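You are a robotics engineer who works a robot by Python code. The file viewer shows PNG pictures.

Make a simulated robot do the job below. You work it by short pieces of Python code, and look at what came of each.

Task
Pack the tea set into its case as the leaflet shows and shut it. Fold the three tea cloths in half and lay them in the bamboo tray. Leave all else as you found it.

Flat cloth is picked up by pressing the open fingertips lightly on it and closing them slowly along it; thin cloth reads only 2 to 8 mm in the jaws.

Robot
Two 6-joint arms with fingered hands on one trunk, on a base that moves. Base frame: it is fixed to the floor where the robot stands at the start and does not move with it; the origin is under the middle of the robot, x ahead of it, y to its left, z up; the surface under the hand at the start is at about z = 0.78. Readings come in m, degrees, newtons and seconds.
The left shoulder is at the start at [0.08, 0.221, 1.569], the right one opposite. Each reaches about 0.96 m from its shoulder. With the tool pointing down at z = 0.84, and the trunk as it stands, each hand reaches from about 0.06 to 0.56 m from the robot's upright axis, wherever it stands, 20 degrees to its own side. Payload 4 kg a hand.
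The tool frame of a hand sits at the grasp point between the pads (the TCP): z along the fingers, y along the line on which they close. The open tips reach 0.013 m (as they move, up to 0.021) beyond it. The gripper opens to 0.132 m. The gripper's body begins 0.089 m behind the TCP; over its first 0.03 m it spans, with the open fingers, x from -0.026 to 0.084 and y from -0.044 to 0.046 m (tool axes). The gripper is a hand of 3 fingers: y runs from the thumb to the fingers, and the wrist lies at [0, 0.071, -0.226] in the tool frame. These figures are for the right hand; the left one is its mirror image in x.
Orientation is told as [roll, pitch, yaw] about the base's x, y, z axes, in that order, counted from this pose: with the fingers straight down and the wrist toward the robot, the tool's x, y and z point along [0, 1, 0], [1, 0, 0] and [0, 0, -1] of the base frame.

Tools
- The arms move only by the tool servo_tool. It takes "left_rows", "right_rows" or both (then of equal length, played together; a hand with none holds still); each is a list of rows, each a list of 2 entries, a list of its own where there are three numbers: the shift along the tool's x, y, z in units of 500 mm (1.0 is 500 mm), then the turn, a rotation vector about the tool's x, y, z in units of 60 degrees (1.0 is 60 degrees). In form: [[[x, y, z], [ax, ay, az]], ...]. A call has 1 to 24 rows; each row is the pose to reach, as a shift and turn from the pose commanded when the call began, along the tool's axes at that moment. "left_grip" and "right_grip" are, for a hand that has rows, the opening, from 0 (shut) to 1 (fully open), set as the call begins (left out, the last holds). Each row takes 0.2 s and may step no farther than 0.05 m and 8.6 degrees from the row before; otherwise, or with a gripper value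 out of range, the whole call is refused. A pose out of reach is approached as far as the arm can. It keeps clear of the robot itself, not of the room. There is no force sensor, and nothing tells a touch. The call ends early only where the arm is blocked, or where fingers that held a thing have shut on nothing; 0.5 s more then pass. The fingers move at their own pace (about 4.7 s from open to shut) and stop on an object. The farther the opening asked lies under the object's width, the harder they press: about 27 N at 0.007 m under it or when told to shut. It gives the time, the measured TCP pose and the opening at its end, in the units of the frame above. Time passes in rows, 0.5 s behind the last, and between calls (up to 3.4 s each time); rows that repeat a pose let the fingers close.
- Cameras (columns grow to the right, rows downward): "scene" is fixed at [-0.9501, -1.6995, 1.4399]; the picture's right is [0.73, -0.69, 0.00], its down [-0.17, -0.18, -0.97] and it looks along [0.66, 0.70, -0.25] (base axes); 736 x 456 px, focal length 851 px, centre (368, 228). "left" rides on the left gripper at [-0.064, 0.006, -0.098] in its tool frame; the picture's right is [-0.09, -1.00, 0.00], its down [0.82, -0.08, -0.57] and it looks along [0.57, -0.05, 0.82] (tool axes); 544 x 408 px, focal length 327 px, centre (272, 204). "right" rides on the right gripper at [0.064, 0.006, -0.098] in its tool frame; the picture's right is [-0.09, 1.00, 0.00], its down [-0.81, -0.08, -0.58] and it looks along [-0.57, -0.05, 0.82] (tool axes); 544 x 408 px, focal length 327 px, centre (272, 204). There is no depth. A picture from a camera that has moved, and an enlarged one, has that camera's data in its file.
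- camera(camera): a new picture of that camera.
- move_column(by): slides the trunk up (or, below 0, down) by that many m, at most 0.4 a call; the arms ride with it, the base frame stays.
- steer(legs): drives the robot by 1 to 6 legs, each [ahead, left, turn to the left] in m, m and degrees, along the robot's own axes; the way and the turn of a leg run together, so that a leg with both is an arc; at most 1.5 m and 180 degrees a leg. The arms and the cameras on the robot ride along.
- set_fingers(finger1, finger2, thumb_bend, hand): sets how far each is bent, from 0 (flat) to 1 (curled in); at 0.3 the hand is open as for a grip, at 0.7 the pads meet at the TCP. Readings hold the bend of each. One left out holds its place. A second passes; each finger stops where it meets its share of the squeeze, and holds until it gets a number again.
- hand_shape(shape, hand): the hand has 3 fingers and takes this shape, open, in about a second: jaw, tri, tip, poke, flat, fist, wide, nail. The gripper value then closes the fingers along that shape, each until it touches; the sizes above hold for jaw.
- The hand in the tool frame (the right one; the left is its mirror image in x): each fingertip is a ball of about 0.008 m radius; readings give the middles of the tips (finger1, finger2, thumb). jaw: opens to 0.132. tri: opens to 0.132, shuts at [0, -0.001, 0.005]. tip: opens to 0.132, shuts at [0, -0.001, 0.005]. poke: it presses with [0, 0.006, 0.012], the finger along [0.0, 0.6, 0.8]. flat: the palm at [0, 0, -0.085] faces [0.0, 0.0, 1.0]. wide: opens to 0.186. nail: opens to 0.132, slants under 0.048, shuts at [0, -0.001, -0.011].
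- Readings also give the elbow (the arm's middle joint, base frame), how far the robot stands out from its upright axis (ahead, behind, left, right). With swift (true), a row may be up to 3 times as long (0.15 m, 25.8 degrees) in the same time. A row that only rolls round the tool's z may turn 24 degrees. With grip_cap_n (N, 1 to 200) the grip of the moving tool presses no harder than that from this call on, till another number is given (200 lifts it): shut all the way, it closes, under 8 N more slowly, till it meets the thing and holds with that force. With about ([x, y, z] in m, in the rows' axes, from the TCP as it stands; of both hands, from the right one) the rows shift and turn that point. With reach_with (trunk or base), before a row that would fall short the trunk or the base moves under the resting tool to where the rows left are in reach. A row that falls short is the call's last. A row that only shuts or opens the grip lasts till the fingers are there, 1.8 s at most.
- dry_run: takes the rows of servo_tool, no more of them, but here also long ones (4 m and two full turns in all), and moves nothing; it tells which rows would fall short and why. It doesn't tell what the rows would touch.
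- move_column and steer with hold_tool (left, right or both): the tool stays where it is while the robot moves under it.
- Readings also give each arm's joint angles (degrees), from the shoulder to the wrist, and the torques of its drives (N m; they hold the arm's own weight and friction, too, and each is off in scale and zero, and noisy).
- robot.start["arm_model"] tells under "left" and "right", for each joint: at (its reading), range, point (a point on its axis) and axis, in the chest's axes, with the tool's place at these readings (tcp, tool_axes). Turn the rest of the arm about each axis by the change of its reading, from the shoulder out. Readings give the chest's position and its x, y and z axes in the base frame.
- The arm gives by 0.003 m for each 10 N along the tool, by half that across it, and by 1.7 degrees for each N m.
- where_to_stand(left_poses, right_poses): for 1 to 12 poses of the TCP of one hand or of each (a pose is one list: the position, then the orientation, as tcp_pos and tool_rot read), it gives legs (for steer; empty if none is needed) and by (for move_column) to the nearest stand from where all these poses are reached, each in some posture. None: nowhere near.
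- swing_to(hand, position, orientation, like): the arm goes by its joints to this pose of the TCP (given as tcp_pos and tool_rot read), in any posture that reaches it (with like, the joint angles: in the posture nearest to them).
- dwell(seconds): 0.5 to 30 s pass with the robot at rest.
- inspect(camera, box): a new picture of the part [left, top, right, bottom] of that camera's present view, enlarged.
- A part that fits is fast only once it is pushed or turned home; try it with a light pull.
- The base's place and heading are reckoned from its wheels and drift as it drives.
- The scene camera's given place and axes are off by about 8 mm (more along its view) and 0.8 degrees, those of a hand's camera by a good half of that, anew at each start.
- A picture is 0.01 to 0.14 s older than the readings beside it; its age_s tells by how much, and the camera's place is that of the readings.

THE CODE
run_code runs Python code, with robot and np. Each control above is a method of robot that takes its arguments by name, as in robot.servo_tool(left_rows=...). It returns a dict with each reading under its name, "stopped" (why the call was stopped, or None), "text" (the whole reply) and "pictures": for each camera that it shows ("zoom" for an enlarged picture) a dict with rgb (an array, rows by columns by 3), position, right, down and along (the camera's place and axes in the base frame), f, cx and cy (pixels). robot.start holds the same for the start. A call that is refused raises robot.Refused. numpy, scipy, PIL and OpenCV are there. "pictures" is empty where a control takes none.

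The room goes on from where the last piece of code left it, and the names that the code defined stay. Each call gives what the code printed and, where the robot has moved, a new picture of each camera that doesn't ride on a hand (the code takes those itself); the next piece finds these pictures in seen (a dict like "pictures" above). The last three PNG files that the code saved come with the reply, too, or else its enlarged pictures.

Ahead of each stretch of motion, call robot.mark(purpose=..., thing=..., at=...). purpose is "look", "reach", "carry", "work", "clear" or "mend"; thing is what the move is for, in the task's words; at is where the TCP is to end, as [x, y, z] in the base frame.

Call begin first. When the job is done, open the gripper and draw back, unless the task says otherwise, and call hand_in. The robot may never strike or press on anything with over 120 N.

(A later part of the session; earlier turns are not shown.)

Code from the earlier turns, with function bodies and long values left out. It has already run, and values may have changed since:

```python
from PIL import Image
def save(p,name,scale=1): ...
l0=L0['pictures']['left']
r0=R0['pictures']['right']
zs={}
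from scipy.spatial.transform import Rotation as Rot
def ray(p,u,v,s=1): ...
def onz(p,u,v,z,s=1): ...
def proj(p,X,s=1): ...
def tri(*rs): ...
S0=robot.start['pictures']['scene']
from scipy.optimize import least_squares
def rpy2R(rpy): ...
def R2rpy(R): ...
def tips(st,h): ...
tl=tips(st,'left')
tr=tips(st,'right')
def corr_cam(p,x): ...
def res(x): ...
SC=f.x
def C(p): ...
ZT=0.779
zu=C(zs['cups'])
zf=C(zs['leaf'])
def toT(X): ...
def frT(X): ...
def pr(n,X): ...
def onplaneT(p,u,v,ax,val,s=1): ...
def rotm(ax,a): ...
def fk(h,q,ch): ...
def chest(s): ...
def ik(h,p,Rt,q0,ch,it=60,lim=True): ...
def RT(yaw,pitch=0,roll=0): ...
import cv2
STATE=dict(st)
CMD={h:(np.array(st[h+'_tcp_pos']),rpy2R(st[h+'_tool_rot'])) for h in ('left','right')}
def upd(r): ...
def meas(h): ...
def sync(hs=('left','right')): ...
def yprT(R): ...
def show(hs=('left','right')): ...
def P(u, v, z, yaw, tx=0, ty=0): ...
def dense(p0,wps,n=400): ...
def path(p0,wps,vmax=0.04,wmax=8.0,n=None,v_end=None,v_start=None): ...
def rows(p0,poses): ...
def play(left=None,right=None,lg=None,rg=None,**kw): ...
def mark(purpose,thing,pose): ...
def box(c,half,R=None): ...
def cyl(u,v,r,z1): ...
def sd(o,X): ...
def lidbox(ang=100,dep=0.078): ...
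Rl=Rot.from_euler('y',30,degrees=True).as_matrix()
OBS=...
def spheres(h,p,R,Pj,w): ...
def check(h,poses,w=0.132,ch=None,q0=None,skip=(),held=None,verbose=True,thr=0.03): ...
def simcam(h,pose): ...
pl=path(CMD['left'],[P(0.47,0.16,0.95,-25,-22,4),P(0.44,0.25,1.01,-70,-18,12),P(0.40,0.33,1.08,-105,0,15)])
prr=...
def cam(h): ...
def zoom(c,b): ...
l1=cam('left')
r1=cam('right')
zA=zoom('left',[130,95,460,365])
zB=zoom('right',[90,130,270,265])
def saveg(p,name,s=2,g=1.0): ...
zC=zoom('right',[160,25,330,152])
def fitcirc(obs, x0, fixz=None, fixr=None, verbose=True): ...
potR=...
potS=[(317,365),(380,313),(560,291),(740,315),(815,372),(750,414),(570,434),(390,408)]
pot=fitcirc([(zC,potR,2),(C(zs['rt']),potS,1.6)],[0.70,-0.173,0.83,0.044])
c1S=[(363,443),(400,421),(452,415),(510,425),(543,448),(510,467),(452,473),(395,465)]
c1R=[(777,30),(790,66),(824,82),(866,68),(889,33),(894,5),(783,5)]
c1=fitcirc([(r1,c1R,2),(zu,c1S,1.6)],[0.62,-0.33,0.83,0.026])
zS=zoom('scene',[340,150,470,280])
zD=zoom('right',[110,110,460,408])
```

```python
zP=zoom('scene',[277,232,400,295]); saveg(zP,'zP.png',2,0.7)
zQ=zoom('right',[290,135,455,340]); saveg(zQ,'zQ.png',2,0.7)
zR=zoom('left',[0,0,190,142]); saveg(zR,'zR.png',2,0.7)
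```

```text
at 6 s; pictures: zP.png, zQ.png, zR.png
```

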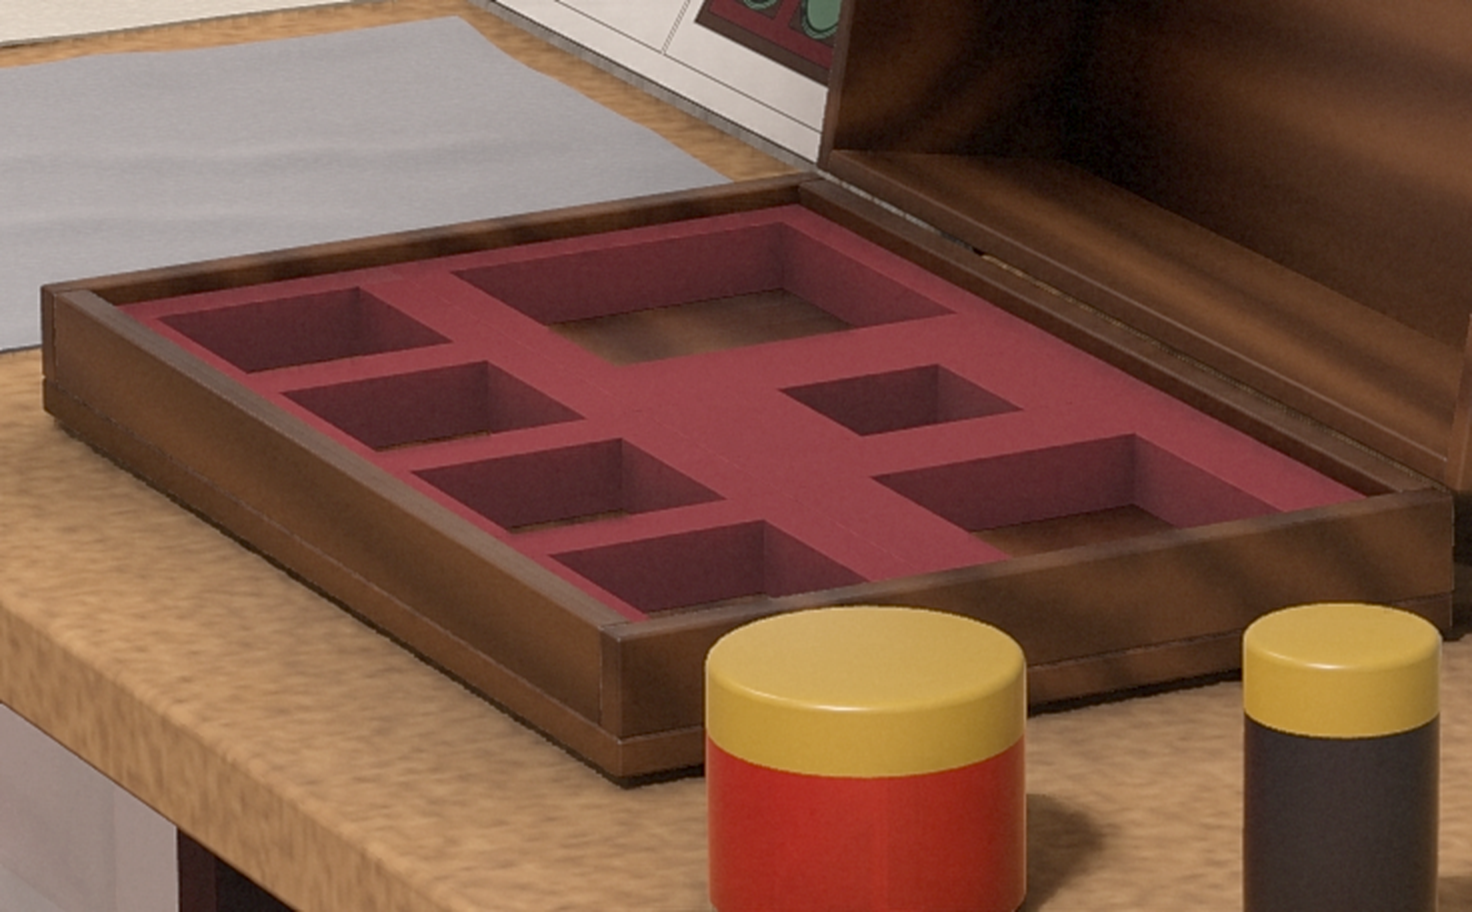

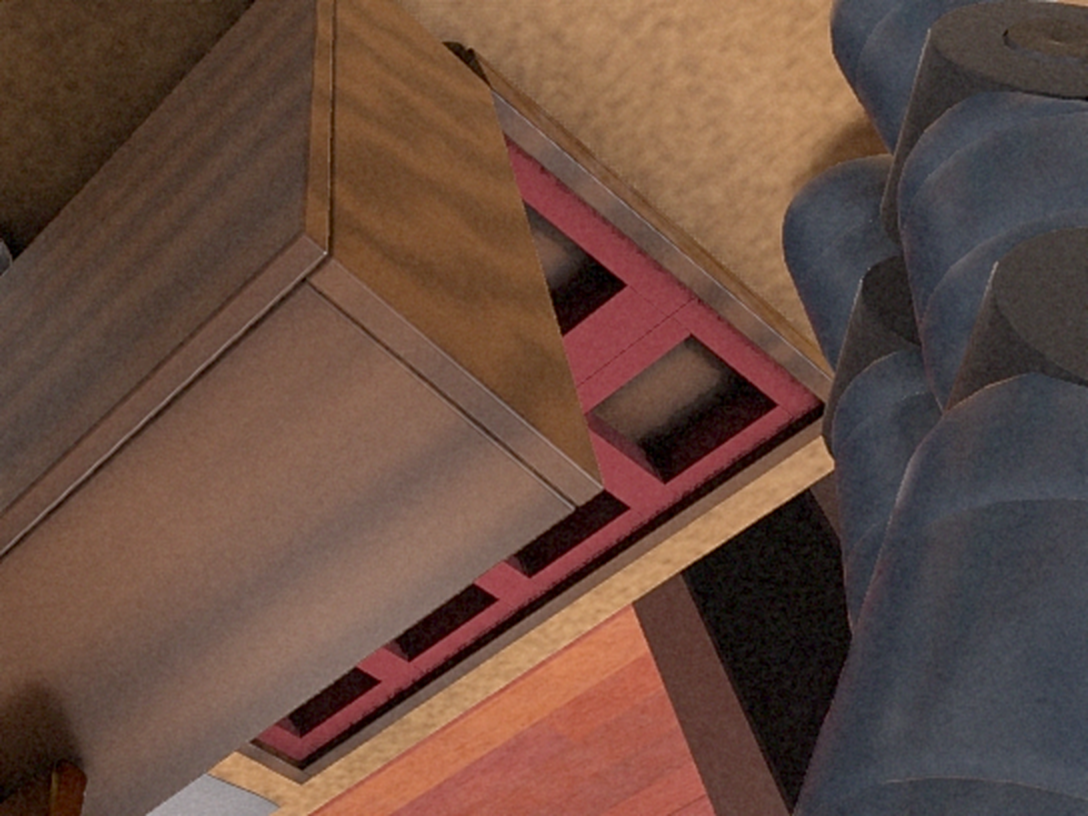

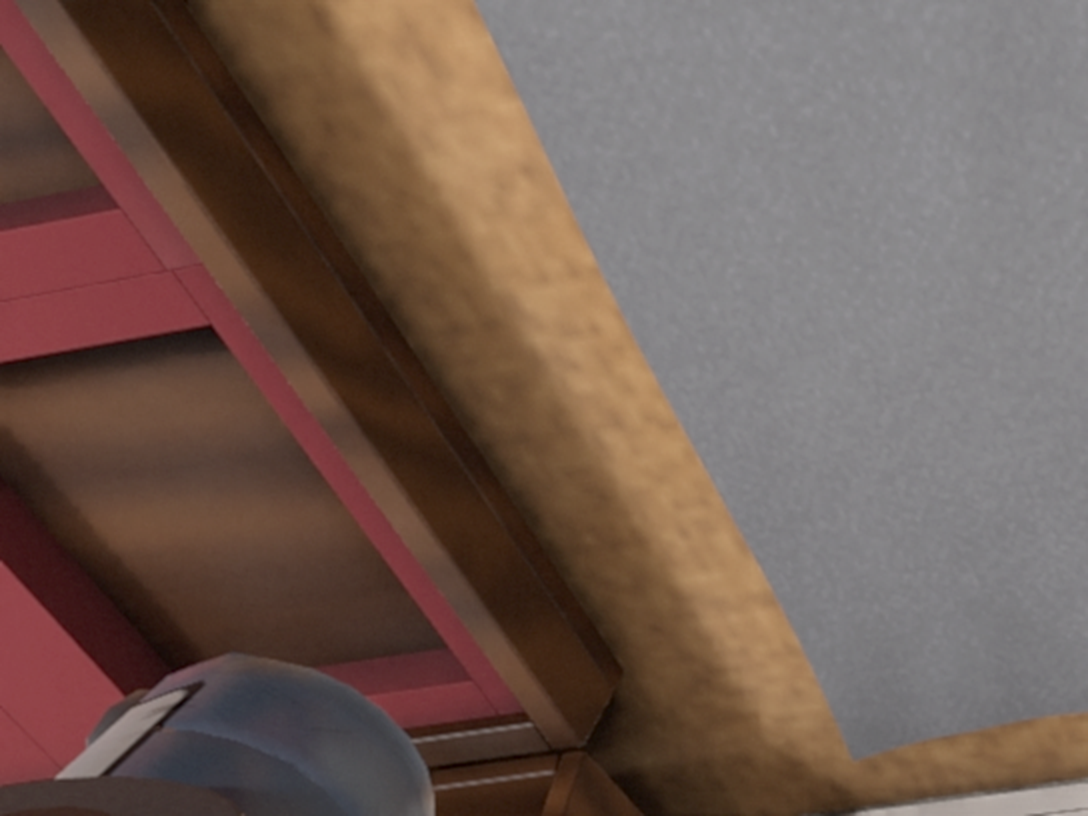

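```python
def raw(p):
    q=dict(p)
    for k in('position','right','down','along'): q[k]=np.array(S0[k])
    return q
def corr_hand(p,x):
    # x: rotvec and shift in the camera's own axes
    B=np.array([p['right'],p['down'],p['along']]).T; q=dict(p)
    B2=B@Rot.from_rotvec(x[:3]).as_matrix()
    q['right'],q['down'],q['along']=B2.T; q['position']=np.array(p['position'])+B@x[3:]
    return q
OB=[]  # (camera, raw pic, scale, name, uv, sigma px)
def addobs(c,p,s,d,sig=2.0):
    for n,uv in d.items(): OB.append((c,raw(p) if c=='scene' else p,s,n,np.array(uv,float),sig))
addobs('scene',zP,2,dict(p1FL=(158,315),p1BL=(358,287),p1FR=(246,373),p2FL=(280,392),p2FR=(375,451),p3FL=(409,471),p3FR=(510,534),p4FL=(547,555),p4BL=(763,520),potFL=(449,271),potBL=(783,222),caseFL=(42,286),gFL=(459,16)),2.5)
addobs('right',zQ,2,dict(p4FL=(665,484),p4BL=(583,414),p3FR=(630,508),p3FL=(528,578),p2FR=(498,600),p2FL=(410,662),p1FR=(380,681),p1FL=(300,737),caseFL=(302,785),lidFR=(603,489),lidBR=(327,253)),2)
addobs('right',r1,2,dict(lidBotR=(633,238),lidBL=(231,760)),1.5)
addobs('scene',zS,1.6,dict(lidFR=(622,224),lidBR=(751,235),lidBotR=(679,656)),2)
addobs('left',zR,2,dict(p1BL=(120,207),potFL=(211,325),potBL=(472,679),gFR=(853,759)),2.5)
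addobs('left',l0,2,dict(p1BL=(812,84),p1FL=(952,147),potFL=(738,57),caseFL=(968,229),gFR=(243,81),gNR=(912,345),gNL=(657,655),gFL=(195,546),cFR=(198,578),cNR=(644,683),cFL=(176,777)),2)
addobs('left',l1,2,dict(gFL=(610,228),cFR=(649,219),cFL=(1020,176),bFR=(1067,164)),1.5)
addobs('scene',zs['left'],1.6,dict(gNR=(738,657),gNL=(532,513),cFR=(1104,419),cNR=(497,495),cFL=(892,304),bFR=(862,292)),3)
KN={}
KN.update(ltT=tl[2],lt1=tl[1],lt0=tl[0],rtT=tr[2],rt0=tr[0],rt1=tr[1])
addobs('scene',zs['lt'],1.6,dict(ltT=(163,503),lt1=(901,322),lt0=(1009,348)),6)
addobs('scene',zs['rt'],1.6,dict(rtT=(181,407),rt0=(828,183),rt1=(957,213)),6)
print('tips in hand cams',proj(l0,tl,2),proj(r0,tr,2))
def bundle(verbose=True):
    global SC,HC,PT
    cnt={}
    for o in OB: cnt[o[3]]=cnt.get(o[3],0)+1
    names=[n for n in cnt if n not in KN and cnt[n]>=2]
    X0=[tri(*[ray(corr_cam(o[1],SC) if o[0]=='scene' else o[1],*o[4],o[2]) for o in OB if o[3]==n])[0] for n in names]
    use=[o for o in OB if o[3] in names or o[3] in KN]
    def res(x):
        pts=dict(zip(names,x[18:].reshape(-1,3))); pts.update(KN); r=[]
        for c,p,s,n,uv,sig in use:
            q=corr_cam(p,x[:6]) if c=='scene' else corr_hand(p,x[6:12] if c=='left' else x[12:18])
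            r+=list((proj(q,pts[n],s)-uv)/sig)
        r+=list(x[:3]/np.radians(0.6))+list(x[3:6]/0.008)
        for k in(6,12): r+=list(x[k:k+3]/np.radians(0.3))+list(x[k+3:k+6]/0.003)
        return r
    f=least_squares(res,np.r_[SC,np.zeros(12),np.ravel(X0)],loss='soft_l1',x_scale=0.01)
    SC=f.x[:6]; HC=dict(left=f.x[6:12],right=f.x[12:18]); PT=dict(zip(names,f.x[18:].reshape(-1,3)))
    print('scene',np.degrees(SC[:3]),SC[3:]); 
    for h in HC: print(h,np.degrees(HC[h][:3]),HC[h][3:])
    print('rms',np.sqrt(np.mean(f.fun**2)), [(use[i//2][0],use[i//2][3],round(f.fun[i],1)) for i in range(2*len(use)) if abs(f.fun[i])>2])
    if verbose:
        for n in names: print(n,toT(PT[n]))
bundle()
```

```text
tips in hand cams [[117.3535 280.765 ]
 [155.0719 399.9798]
 [934.6707 408.8944]] [[983.484  277.5991]
 [945.0343 397.4997]
 [150.9151 407.1265]]
scene [-0.3513  0.0745 -0.5598] [-0.0025 -0.0077 -0.0023]
left [-0.2671  0.1334 -0.0146] [ 0.0018 -0.      0.0001]
right [0.0245 0.392  0.0754] [ 0.0019  0.0004 -0.0036]
rms 0.5864840756919418 [('scene', 'lidBR', np.float64(-2.2)), ('scene', 'rtT', np.float64(-2.1)), ('scene', 'rt1', np.float64(2.5))]
p1FL [0.37   0.0519 0.8079]
p1BL [0.4181 0.0522 0.8074]
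p1FR [0.3697 0.0046 0.8074]
p2FL [ 0.3698 -0.0123  0.8078]
p2FR [ 0.3699 -0.0594  0.8077]
p3FL [ 0.3703 -0.075   0.8076]
p3FR [ 0.37   -0.1235  0.8076]
p4FL [ 0.3704 -0.1395  0.8078]
p4BL [ 0.4186 -0.1412  0.808 ]
potFL [0.4407 0.0534 0.8076]
potBL [0.5234 0.0537 0.8075]
caseFL [0.3511 0.0703 0.8124]
gFL [0.5787 0.3391 0.7815]
lidFR [ 0.5762 -0.2053  0.999 ]
lidBR [ 0.6379 -0.2063  0.9901]
lidBotR [ 0.6078 -0.2056  0.8028]
gFR [0.576  0.114  0.7818]
gNR [0.3151 0.1203 0.7818]
gNL [0.3188 0.3447 0.7804]
cFR [0.575  0.3654 0.7816]
cNR [0.3145 0.3719 0.7815]
cFL [0.5779 0.5929 0.7815]
bFR [0.5743 0.6179 0.7816]
at 6 s; pictures: none, as the robot has not moved
```

```python
ft={}
for h,bs in dict(left=[[0,105,140,210],[420,160,540,250]],right=[[404,105,544,210],[10,160,130,250]]).items():
    for i,b in enumerate(bs): ft[h,i]=zoom(h,b)
def mosaic(ps,name,g=0.6,cols=2):
    ims=[((np.asarray(p['rgb'])/255.)**g*255).astype('uint8') for p in ps]
    rowsI=[np.hstack(ims[i:i+cols]) for i in range(0,len(ims),cols)]
    Image.fromarray(np.vstack(rowsI)).save(name)
def overlay(p,Xs,s=1,col=(255,255,0),img=None,g=1.0,line=True):
    if img is None:
        img=((np.asarray(p['rgb'])/255.)**g*255).astype('uint8'); img=cv2.resize(img,None,fx=s,fy=s,interpolation=cv2.INTER_CUBIC)
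    for X in Xs:
        E=proj(p,X,s)-0.5
        if line: cv2.polylines(img,[np.round(E*16).astype(np.int32)],False,col,1,cv2.LINE_AA,4)
        else:
            for e in E: cv2.circle(img,tuple(np.round(e*16).astype(int)),16,col,-1,cv2.LINE_AA,4)
    return img
def ball(p,c,r):
    d=c-p['position']; D=np.linalg.norm(d); d=d/D; a=np.cross(d,[0.3,0.5,0.8]);a/=np.linalg.norm(a);b=np.cross(d,a);t=np.linspace(0,2*np.pi,60)
    return c-d*r*r/D+r*np.sqrt(1-r*r/D/D)*(np.cos(t)[:,None]*a+np.sin(t)[:,None]*b)
ims=[]
for (h,i),p in ft.items():
    q=corr_hand(p,HC[h]); T=tips(STATE,h)
    ims.append(dict(rgb=overlay(q,[ball(q,c,0.0085) for c in T],g=0.6)))
mosaic(ims,'tips.png',1.0)
```

```text
at 6 s; pictures: tips.png
```

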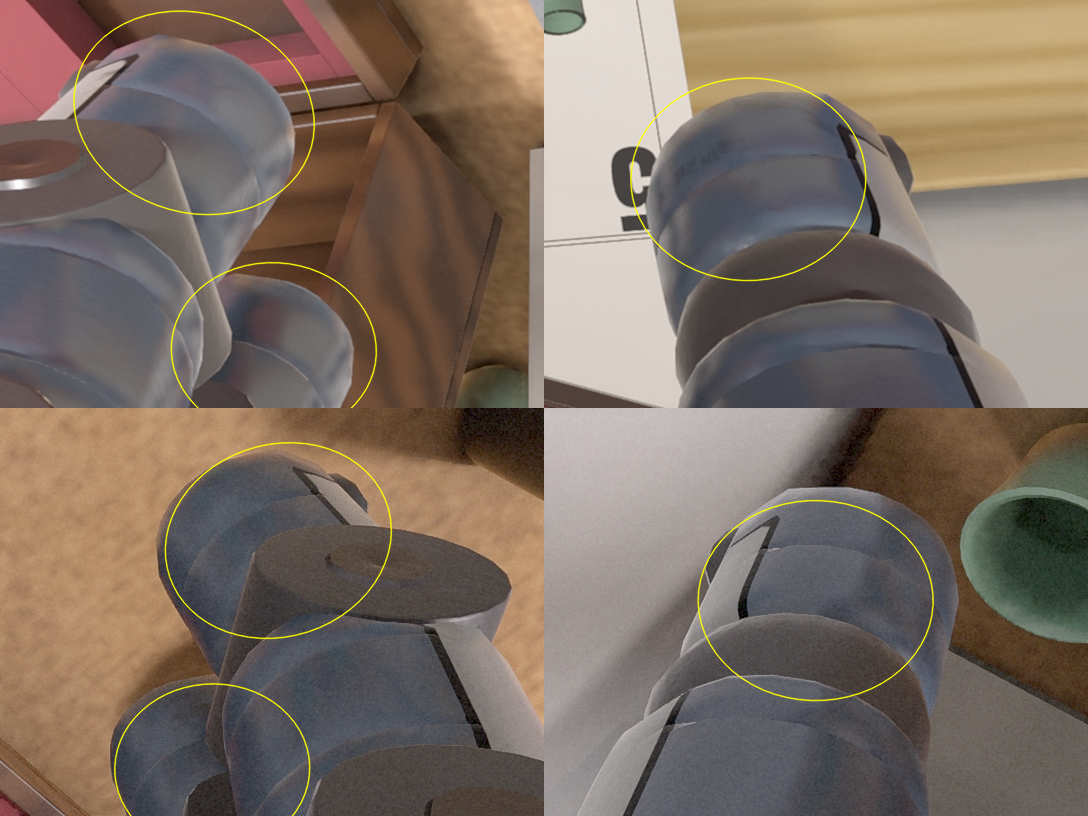

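```python
TL=tips(STATE,'left');TR=tips(STATE,'right')
KN.update(hl0=TL[0],hl1=TL[1],hlT=TL[2],hr0=TR[0],hr1=TR[1],hrT=TR[2])
addobs('left',ft['left',0],1,dict(hl0=(180,132),hl1=(255,363)),8)
addobs('left',ft['left',1],1,dict(hlT=(768-544,195)),8)
addobs('right',ft['right',0],1,dict(hr0=(270,543-408),hr1=(208,764-408)),8)
addobs('right',ft['right',1],1,dict(hrT=(828-544,594-408)),8)
bundle()
def C(p): return corr_cam(raw(p),SC)
def H(h,p): return corr_hand(p,HC[h])
ZF=np.mean([PT[n][2] for n in PT if n[0]=='p']); print('foam z',ZF)
pk=dict(p1=[(158,315),(358,287),(452,343),(246,373)],p2=[(280,392),(487,362),(586,419),(375,451)],p3=[(409,471),(622,438),(726,498),(510,534)],p4=[(547,555),(763,520)],pot=[(449,271),(783,222),(957,313),(614,366)],black=[(777,389),(937,365),(1023,409),(861,436)],red=[(871,477),(1135,434)])
for n,c in pk.items():
    X=np.array([toT(onz(C(zP),*uv,ZF,2)) for uv in c]); print(n,X[:,:2].round(4).tolist(),X.mean(0))
for n,uv in dict(p4BR=(691,334),p4FR=(778,405),redFR=(627,285)).items(): print(n,toT(onz(H('right',zQ),*uv,ZF,2)))
print('floor',onplaneT(C(zP),784,288,1,toT(PT['potBL'])[1],2))
print('pot'); pot=fitcirc([(H('right',zC),potR,2),(C(zs['rt']),potS,1.6)],[0.70,-0.173,0.83,0.044])
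```

```text
scene [-0.4385 -0.0633 -0.5776] [-0.0043 -0.0067 -0.0036]
left [-0.387   0.0191 -0.0118] [ 0.002  -0.0016  0.0024]
right [0.1728 0.2466 0.045 ] [ 0.0021  0.001  -0.0043]
rms 0.6137054974462655 [('scene', 'lidBR', np.float64(-2.1)), ('scene', 'rtT', np.float64(-2.0)), ('scene', 'rt1', np.float64(2.5))]
p1FL [0.3708 0.0526 0.8069]
p1BL [0.4187 0.0526 0.8066]
p1FR [0.3704 0.0052 0.8064]
p2FL [ 0.3705 -0.0117  0.8069]
p2FR [ 0.3705 -0.0589  0.8068]
p3FL [ 0.371  -0.0745  0.8067]
p3FR [ 0.3706 -0.1231  0.8068]
p4FL [ 0.371  -0.1391  0.807 ]
p4BL [ 0.4192 -0.1408  0.8073]
potFL [0.4412 0.0538 0.8069]
potBL [0.5238 0.0538 0.8069]
caseFL [0.3519 0.0709 0.8113]
gFL [0.5787 0.3381 0.7812]
lidFR [ 0.5761 -0.2051  0.999 ]
lidBR [ 0.638  -0.2061  0.9902]
lidBotR [ 0.6085 -0.2055  0.8027]
gFR [0.5756 0.114  0.7816]
gNR [0.3161 0.1207 0.7804]
gNL [0.3195 0.3447 0.779 ]
cFR [0.575  0.3643 0.7812]
cNR [0.3151 0.3719 0.7801]
cFL [0.5778 0.5903 0.7815]
bFR [0.5741 0.615  0.7818]
foam z 0.8068416687446409
p1 [[0.3706, 0.0521], [0.418, 0.0514], [0.4178, 0.0033], [0.3695, 0.0037]] [0.394  0.0276 0.8068]
p2 [[0.3701, -0.0123], [0.4183, -0.0129], [0.4187, -0.0598], [0.3701, -0.0596]] [ 0.3943 -0.0362  0.8068]
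p3 [[0.3704, -0.0754], [0.4194, -0.0754], [0.4197, -0.1224], [0.3702, -0.1234]] [ 0.3949 -0.0991  0.8068]
p4 [[0.3708, -0.1393], [0.4197, -0.1391]] [ 0.3952 -0.1392  0.8068]
pot [[0.4409, 0.0534], [0.5239, 0.0539], [0.5244, -0.0273], [0.4409, -0.0282]] [0.4825 0.0129 0.8068]
black [[0.464, -0.0594], [0.5022, -0.0597], [0.5031, -0.0963], [0.464, -0.0974]] [ 0.4833 -0.0782  0.8068]
red [[0.4526, -0.1236], [0.5153, -0.1229]] [ 0.4839 -0.1232  0.8068]
p4BR [ 0.4196 -0.187   0.8068]
p4FR [ 0.3709 -0.1873  0.8068]
redFR [ 0.452  -0.186   0.8068]
floor [0.524  0.0538 0.7915]
pot
[ 0.6992 -0.1792  0.8339  0.0398] rms mm 0.37
at 6 s; pictures: none, as the robot has not moved
```

```python
def armover(h,p,s):
    x,R=meas(h); Pj=fk(h,STATE[h+'_joint angles'],chest(STATE))[2]
    S=spheres(h,x,R,Pj,STATE[h+'_width'])
    return overlay(p,[ball(p,c,r) for n,c,r in S],s,g=0.7)
zH=zoom('scene',[330,40,550,185]); Image.fromarray(armover('right',zH,2)).save('armR.png')
zH2=zoom('scene',[160,30,340,145]); Image.fromarray(armover('left',zH2,2)).save('armL.png')
```

```text
at 6 s; pictures: armR.png, armL.png
```

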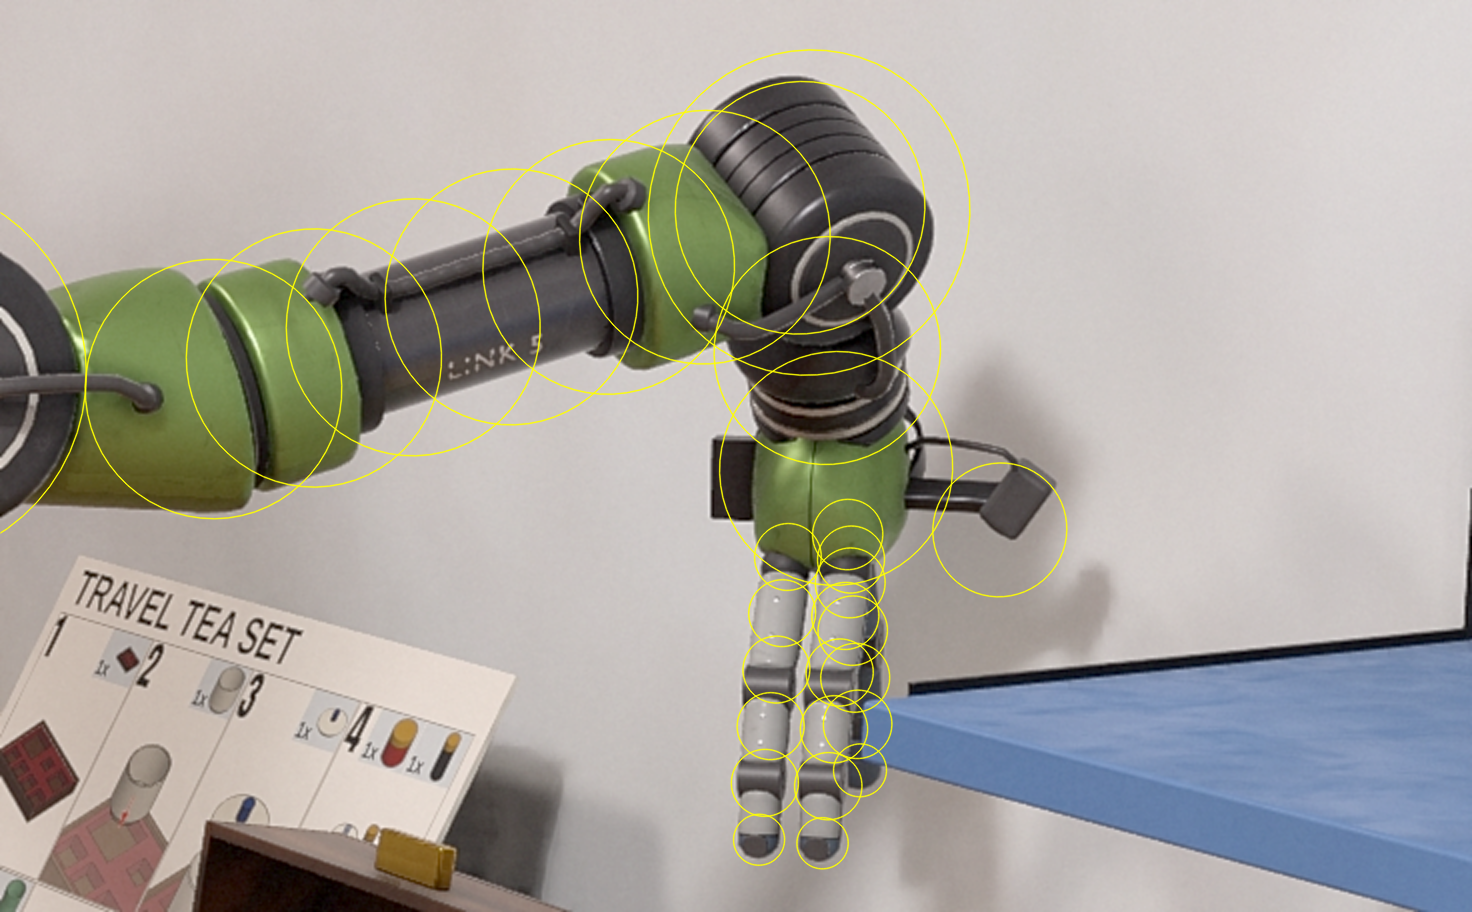

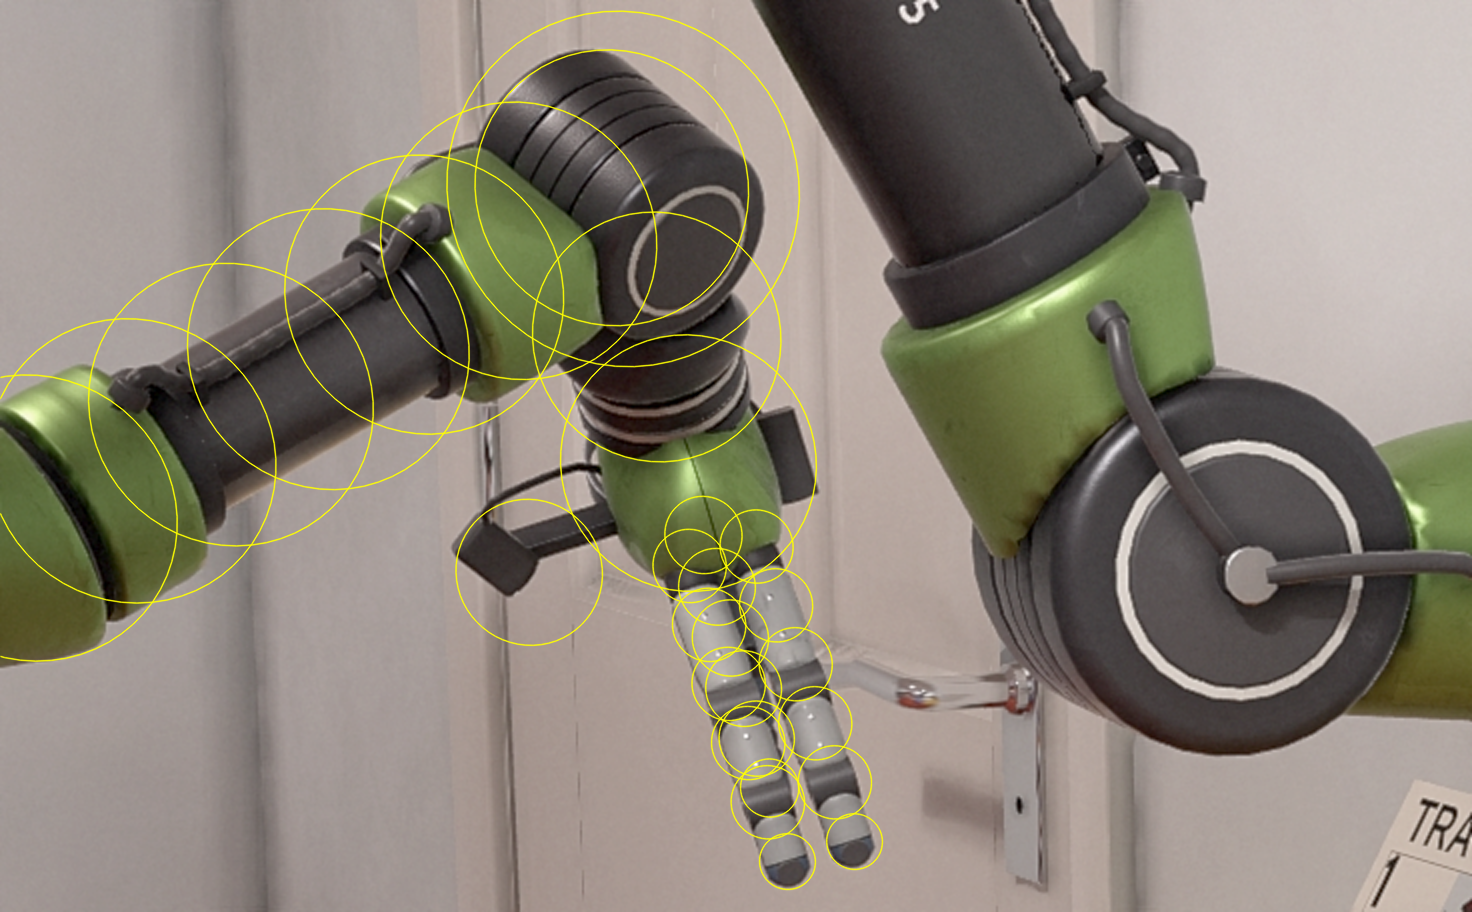

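```python
def tipz(w): return 0.005+0.008*(1-((w-0.066)/0.066)**2)
def spheres(h,p,R,Pj,w):
    sx=1 if h=='right' else -1; S=[]
    def add(n,c,r): S.append((n,p+R@np.array([sx*c[0],c[1],c[2]]),r))
    add('wrist',[0,0.071,-0.226],0.052);add('flange',[0,0.0257,-0.172],0.032);add('flange',[0,0.045,-0.195],0.034);add('flange',[0,0.012,-0.155],0.032)
    for y in(-0.016,0,0.017):
        for z in(-0.115,-0.135): add('palm',[0,y,z],0.030)
    add('cam',[0.070,0.006,-0.113],0.018); add('cam',[0.045,0.006,-0.115],0.009)
    for z in(-0.117,-0.135):
        for y in(-0.008,0.008): add('backbox',[-0.036,y,z],0.010)
    yy=w/2+0.008; tz=tipz(w)
    for t in np.linspace(0,1,8):
        bul=0.014*np.sin(np.pi*t)*(0.16-w)/0.13
        for x in (0.0125,-0.0125): add('finger',[x,yy+(0.03-yy)*t+bul,tz-(0.095+tz)*t],0.0082+0.002*(t>0))
        add('thumb',[0,-(yy+(0.03-yy)*t+bul),tz-(0.095+tz)*t],0.009+0.002*(t>0))
    if Pj is not None:
        for t in np.linspace(0,1,13): S.append(('fore',Pj[4]+(Pj[5]-Pj[4])*t,0.043 if (t<0.25 or 0.7<t<0.9) else 0.032))
        S.append(('elbow',Pj[3],0.07))
    return S
def lidbox(ang=100,dep=0.063):
    Rm=Rot.from_euler('y',ang,degrees=True).as_matrix()
    return box(np.array([0.5435,-0.0675,0.812])+Rm@np.array([-0.095,0,dep/2]),[0.095,0.1385,dep/2],Rm)
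OBS['lid']=lidbox(); OBS['case']=box([0.447,-0.0675,0.795],[0.0955,0.1385,0.0165])
OBS['catch']=box([0.582,-0.0675,1.005],[0.008,0.02,0.012])
OBS['leaf']=box(np.array([0.588,0.30,0.784])+Rl@np.array([0,0,0.15]),[0.003,0.212,0.151],Rl)
c1=fitcirc([(H('right',r1),c1R,2),(C(zs['cups']),c1S,1.6)],[0.62,-0.33,0.83,0.026])
zu=C(zs['cups'])
c2=fitcirc([(zu,[(576,340),(610,320),(660,314),(720,323),(749,344),(715,362),(660,367),(605,359)],1.6)],[0.728,-0.28,0.83,0.026],fixz=c1[2])
c3=fitcirc([(zu,[(722,424),(760,405),(810,399),(870,408),(902,432),(870,450),(812,455),(755,447)],1.6)],[0.715,-0.367,0.83,0.026],fixz=c1[2])
c4R=[(71,365),(95,313),(165,287),(250,309),(312,370),(326,425),(295,474),(230,493),(145,470),(90,418)]
c4=fitcirc([(H('right',zB),c4R,2)],[0.73,0,0.83,0.025],fixz=c1[2])
lidE=[(538,440),(565,362),(630,317),(710,301),(800,322),(870,376),(898,420),(560,515),(620,571),(720,606)]
knobE=[(667,510),(680,486),(710,478),(742,490),(755,517),(742,542),(713,550),(680,537)]
for z in(0.787,0.79): fitcirc([(H('right',zB),lidE,2)],[0.632,-0.02,z,0.041],fixz=z)
for z in(0.805,0.81): fitcirc([(H('right',zB),knobE,2)],[0.632,-0.02,z,0.01],fixz=z)
for n,c in dict(c1=c1,c2=c2,c3=c3,c4=c4,pot=pot).items(): OBS[n]=cyl(c[0],c[1],c[3],c[2])
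print('wall',toT(onz(H('right',r1),338,0,0.78,2)),toT(onz(H('right',r1),160,345,0.78,2)))
def chshift(du=0,dv=0,dz=0):
    c=chest(STATE); return (c[0]+frT([du,dv,dz]),c[1])
def best_grasp(h,pos,w,ch,skip,yaws,txs,tys,q0,top=4):
    out=[]
    for yaw in yaws:
        for tx in txs:
            for ty in tys:
                R=P(0,0,0,yaw,tx,ty)[1]; p=frT(pos)-R[:,2]*tipz(w)
                q,e,b=check(h,[(p,R)],w,ch,q0,skip=skip,verbose=False)
                if e<1e-3:
                    k=sorted(b.items(),key=lambda kv:kv[1][0])[:3]
                    out.append((k[0][1][0],yaw,tx,ty,[(n,v[0],v[1]) for n,v in k],np.round(q).tolist()))
    out.sort(key=lambda x:-x[0]); return out[:top]
q0=[10,30,0,40,40,-60,80]
for du,dz in((0,-0.14),(0,-0.22),(0.15,0),(0.15,-0.08)):
    print('--',du,dz); ch=chshift(du,0,dz)
    for o in best_grasp('right',[0.632,-0.025,0.806],0.03,ch,('table',),[-70,-80,-90,-100],[0,-10],[-12,-16,-20,-25],q0,3): print('knob',o)
    for o in best_grasp('right',[c4[0],c4[1],0.812],0.06,ch,('table','c4'),[-90,-105,-120,-135,-150],[0],[0],q0,2): print('c4',o)
    for o in best_grasp('right',[pot[0],pot[1],0.818],0.10,ch,('table','pot'),[-90,-105,-120,-135,-150],[0],[0],q0,2): print('pot',o)
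```

```text
[ 0.6168 -0.3354  0.8259  0.0246] rms mm 0.47
[ 0.7247 -0.2838  0.8259  0.0247] rms mm 0.34
[ 0.7129 -0.3692  0.8259  0.0246] rms mm 0.34
[0.7279 0.0041 0.8259 0.0241] rms mm 0.13
[ 0.6289 -0.0213  0.787   0.0416] rms mm 0.24
[ 0.6298 -0.0234  0.79    0.0413] rms mm 0.24
[ 0.6283 -0.0203  0.805   0.0097] rms mm 0.1
[ 0.6298 -0.0239  0.81    0.0095] rms mm 0.1
wall [ 0.7931 -0.1952  0.78  ] [0.7861 0.0456 0.78  ]
-- 0 -0.14
knob (0.002, -90, -10, -20, [('lid', 0.002, 'backbox'), ('wall', 0.0233, 'wrist'), ('catch', 0.0276, 'fore')], [2.0, 43.0, 0.0, 28.0, 34.0, -83.0, 103.0])
knob (0.0019, -90, 0, -20, [('lid', 0.0019, 'backbox'), ('catch', 0.0234, 'fore'), ('wall', 0.0251, 'wrist')], [6.0, 41.0, 0.0, 31.0, 43.0, -86.0, 98.0])
knob (0.0012, -100, 0, -25, [('lid', 0.0012, 'finger'), ('wall', 0.0198, 'wrist'), ('catch', 0.0333, 'fore')], [7.0, 44.0, 0.0, 23.0, 46.0, -81.0, 104.0])
c4 (0.0018, -150, 0, 0, [('catch', 0.0018, 'fore'), ('wall', 0.012, 'thumb'), ('lid', 0.0167, 'wrist')], [-2.0, 30.0, 0.0, 54.0, 12.0, -46.0, 161.0])
c4 (-0.0012, -135, 0, 0, [('wall', -0.0012, 'cam'), ('catch', 0.0087, 'fore'), ('lid', 0.022, 'wrist')], [-0.0, 32.0, 0.0, 52.0, 25.0, -50.0, 140.0])
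pot (0.0152, -120, 0, 0, [('wall', 0.0152, 'cam'), ('lid', 0.0175, 'flange'), ('c2', 0.0311, 'finger')], [20.0, 25.0, 0.0, 63.0, 38.0, -73.0, 108.0])
pot (0.0122, -135, 0, 0, [('lid', 0.0122, 'flange'), ('wall', 0.0275, 'cam'), ('c2', 0.0451, 'finger')], [19.0, 22.0, 0.0, 68.0, 33.0, -65.0, 123.0])
-- 0 -0.22
knob (0.0007, -90, 0, -25, [('lid', 0.0007, 'fore'), ('catch', 0.0015, 'fore'), ('wall', 0.006, 'wrist')], [6.0, 39.0, 0.0, 46.0, 44.0, -100.0, 110.0])
knob (-0.0003, -70, -10, -25, [('wall', -0.0003, 'wrist'), ('catch', 0.0014, 'fore'), ('lid', 0.0019, 'backbox')], [-1.0, 46.0, 0.0, 36.0, 30.0, -105.0, 97.0])
knob (-0.0024, -80, -10, -25, [('catch', -0.0024, 'fore'), ('wall', 0.0002, 'wrist'), ('lid', 0.0079, 'backbox')], [1.0, 44.0, 0.0, 39.0, 33.0, -102.0, 105.0])
c4 (-0.0125, -135, 0, 0, [('catch', -0.0125, 'fore'), ('wall', -0.0012, 'cam'), ('lid', 0.0052, 'fore')], [-0.0, 30.0, 0.0, 68.0, 21.0, -63.0, 146.0])
c4 (-0.0127, -150, 0, 0, [('catch', -0.0127, 'fore'), ('lid', 0.0052, 'fore'), ('wall', 0.012, 'thumb')], [-2.0, 29.0, 0.0, 70.0, 10.0, -60.0, 165.0])
pot (0.0128, -120, 0, 0, [('lid', 0.0128, 'fore'), ('wall', 0.0152, 'cam'), ('c2', 0.0311, 'finger')], [20.0, 24.0, 0.0, 77.0, 36.0, -84.0, 116.0])
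pot (0.0067, -105, 0, 0, [('wall', 0.0067, 'cam'), ('lid', 0.0155, 'fore'), ('c2', 0.0203, 'finger')], [21.0, 27.0, 0.0, 72.0, 39.0, -92.0, 103.0])
-- 0.15 0
knob (0.0049, -90, 0, -25, [('lid', 0.0049, 'finger'), ('wall', 0.006, 'wrist'), ('c4', 0.0465, 'thumb')], [3.0, 27.0, 0.0, 27.0, 46.0, -75.0, 90.0])
knob (0.0039, -90, -10, -25, [('wall', 0.0039, 'wrist'), ('lid', 0.0051, 'finger'), ('leaf', 0.0439, 'palm')], [-2.0, 29.0, 0.0, 25.0, 38.0, -72.0, 98.0])
knob (0.002, -90, -10, -20, [('lid', 0.002, 'backbox'), ('wall', 0.0233, 'wrist'), ('leaf', 0.0425, 'palm')], [-3.0, 21.0, 0.0, 41.0, 36.0, -73.0, 101.0])
c4 (0.012, -150, 0, 0, [('wall', 0.012, 'thumb'), ('lid', 0.0167, 'wrist'), ('catch', 0.0174, 'fore')], [-8.0, 11.0, 0.0, 58.0, 10.0, -30.0, 166.0])
c4 (-0.0012, -135, 0, 0, [('wall', -0.0012, 'cam'), ('lid', 0.022, 'wrist'), ('catch', 0.023, 'fore')], [-5.0, 12.0, 0.0, 57.0, 28.0, -35.0, 137.0])
pot (0.0152, -120, 0, 0, [('wall', 0.0152, 'cam'), ('lid', 0.0175, 'flange'), ('c2', 0.0311, 'finger')], [22.0, 5.0, 0.0, 66.0, 42.0, -61.0, 95.0])
pot (0.0122, -135, 0, 0, [('lid', 0.0122, 'flange'), ('wall', 0.0275, 'cam'), ('c2', 0.0451, 'finger')], [21.0, 2.0, 0.0, 70.0, 40.0, -52.0, 110.0])
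-- 0.15 -0.08
knob (0.0049, -90, 0, -25, [('lid', 0.0049, 'finger'), ('wall', 0.006, 'wrist'), ('catch', 0.0196, 'fore')], [3.0, 15.0, 0.0, 61.0, 44.0, -91.0, 106.0])
knob (0.0039, -90, -10, -25, [('wall', 0.0039, 'wrist'), ('lid', 0.0051, 'finger'), ('catch', 0.0134, 'fore')], [-2.0, 17.0, 0.0, 60.0, 36.0, -90.0, 112.0])
knob (0.002, -90, -10, -20, [('lid', 0.002, 'backbox'), ('catch', 0.0102, 'fore'), ('wall', 0.0233, 'wrist')], [-3.0, 13.0, 0.0, 67.0, 34.0, -88.0, 111.0])
c4 (0.0023, -150, 0, 0, [('catch', 0.0023, 'fore'), ('wall', 0.012, 'thumb'), ('lid', 0.0167, 'wrist')], [-8.0, 6.0, 0.0, 78.0, 7.0, -45.0, 170.0])
c4 (-0.0012, -135, 0, 0, [('wall', -0.0012, 'cam'), ('catch', 0.0086, 'fore'), ('lid', 0.0213, 'fore')], [-5.0, 7.0, 0.0, 77.0, 21.0, -49.0, 147.0])
pot (0.0152, -120, 0, 0, [('wall', 0.0152, 'cam'), ('lid', 0.0175, 'flange'), ('c2', 0.0311, 'finger')], [22.0, 1.0, 0.0, 85.0, 38.0, -73.0, 105.0])
pot (0.0122, -135, 0, 0, [('lid', 0.0122, 'flange'), ('wall', 0.0275, 'cam'), ('c2', 0.0451, 'finger')], [21.0, -1.0, 0.0, 88.0, 34.0, -63.0, 120.0])
at 6 s; pictures: none, as the robot has not moved
```

```python
p,R=CMD['right']
check('right',[(p-[0,0,0.13],R)],ch=chshift(0,0,-0.13)); p2,R2=CMD['left']; check('left',[(p2-[0,0,0.13],R2)],ch=chshift(0,0,-0.13))
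mark('reach','teapot',(p-[0,0,0.13],R))
r=upd(robot.move_column(by=-0.13))
for h in CMD: CMD[h]=(CMD[h][0]-[0,0,0.13],CMD[h][1])
show()
r2=cam('right'); save(r2,'r2.png',2); l2=cam('left'); save(l2,'l2.png',2)
```

```text
right 1 rows, ik err 0.0001 qmin [ 24.  21.   0.  82.  32. -79. 127.] qmax [ 24.  21.   0.  82.  32. -79. 127.] qend [ 24.  21.   0.  82.  32. -79. 127.] 
   {'lid': (0.0275, 'finger', 0)}
left 1 rows, ik err 0.0 qmin [  -7.   -9.    0.  123.  -31.  -85. -113.] qmax [  -7.   -9.    0.  123.  -31.  -85. -113.] qend [  -7.   -9.    0.  123.  -31.  -85. -113.] 
   {}
left T [0.398 0.331 0.951] ypr [-104.8   -0.1   14.9] w 0.1318 q [-6.7, -9.2, 0.0, 123.7, -31.0, -84.9, -113.2] cmd-meas mm [ 2. -1. -1.]
right T [ 0.6884 -0.2193  0.9214] ypr [-134.9   -0.1    0.3] w 0.1318 q [23.6, 20.4, 0.0, 84.0, 31.6, -79.4, 127.3] cmd-meas mm [ 1.6 -0.7 -1.4]
t 8.1 stopped None chest [0.0028, -0.0007, 1.4389]
at 8 s; pictures: scene, r2.png, l2.png
```

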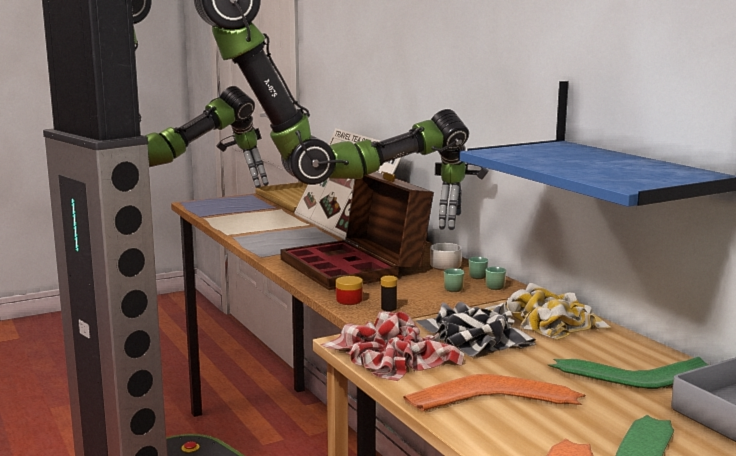

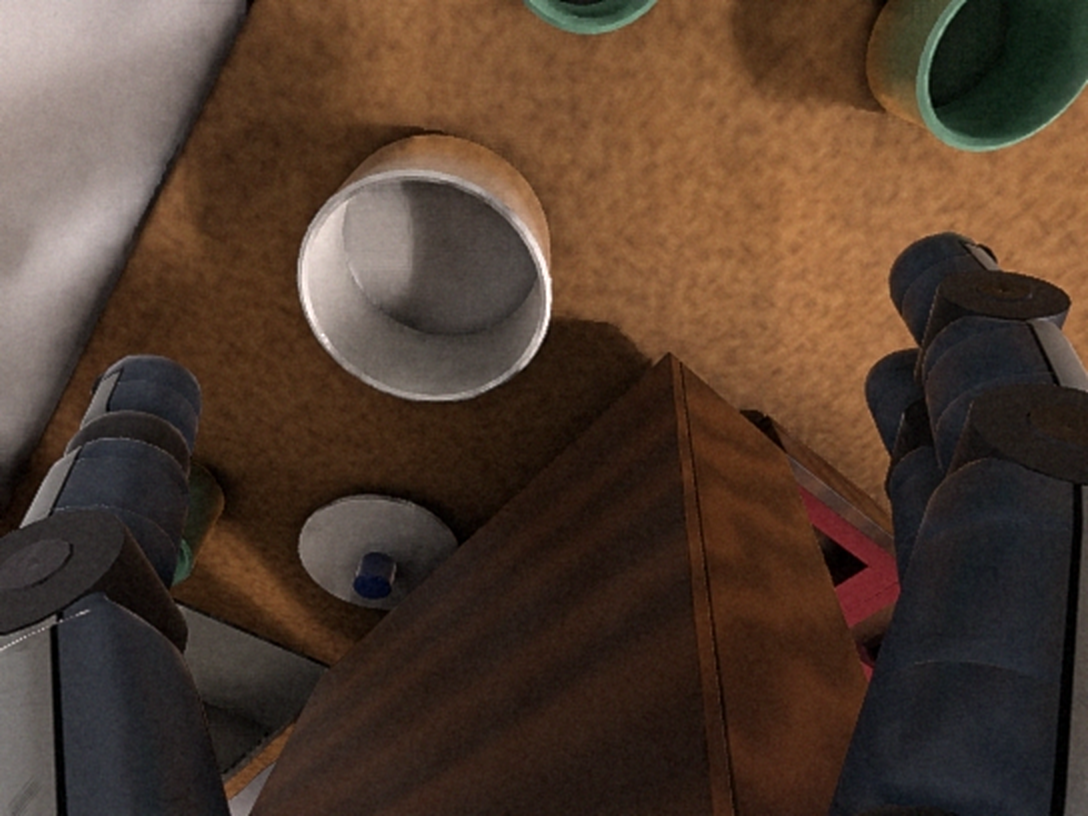

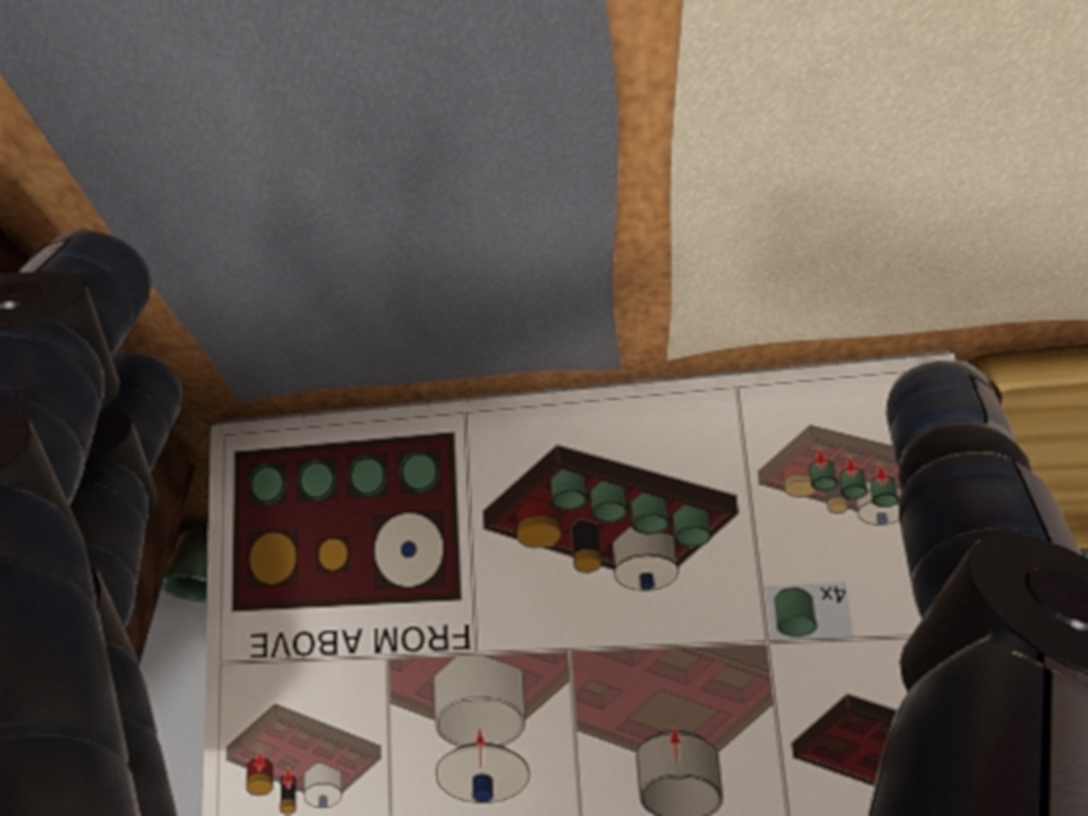

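```python
zE=zoom('right',[130,55,350,220]); saveg(zE,'zE.png',2,0.8)
zF=zoom('right',[135,235,245,318]); saveg(zF,'zF.png',2,0.55)
Image.fromarray(overlay(H('right',r2),[frT(np.c_[c[0]+c[3]*np.cos(np.linspace(0,6.3,80)),c[1]+c[3]*np.sin(np.linspace(0,6.3,80)),np.full(80,c[2])]) for c in (pot,c1,c2,c4)],2)).save('ov.png')
```

```text
at 8 s; pictures: zE.png, zF.png, ov.png
```

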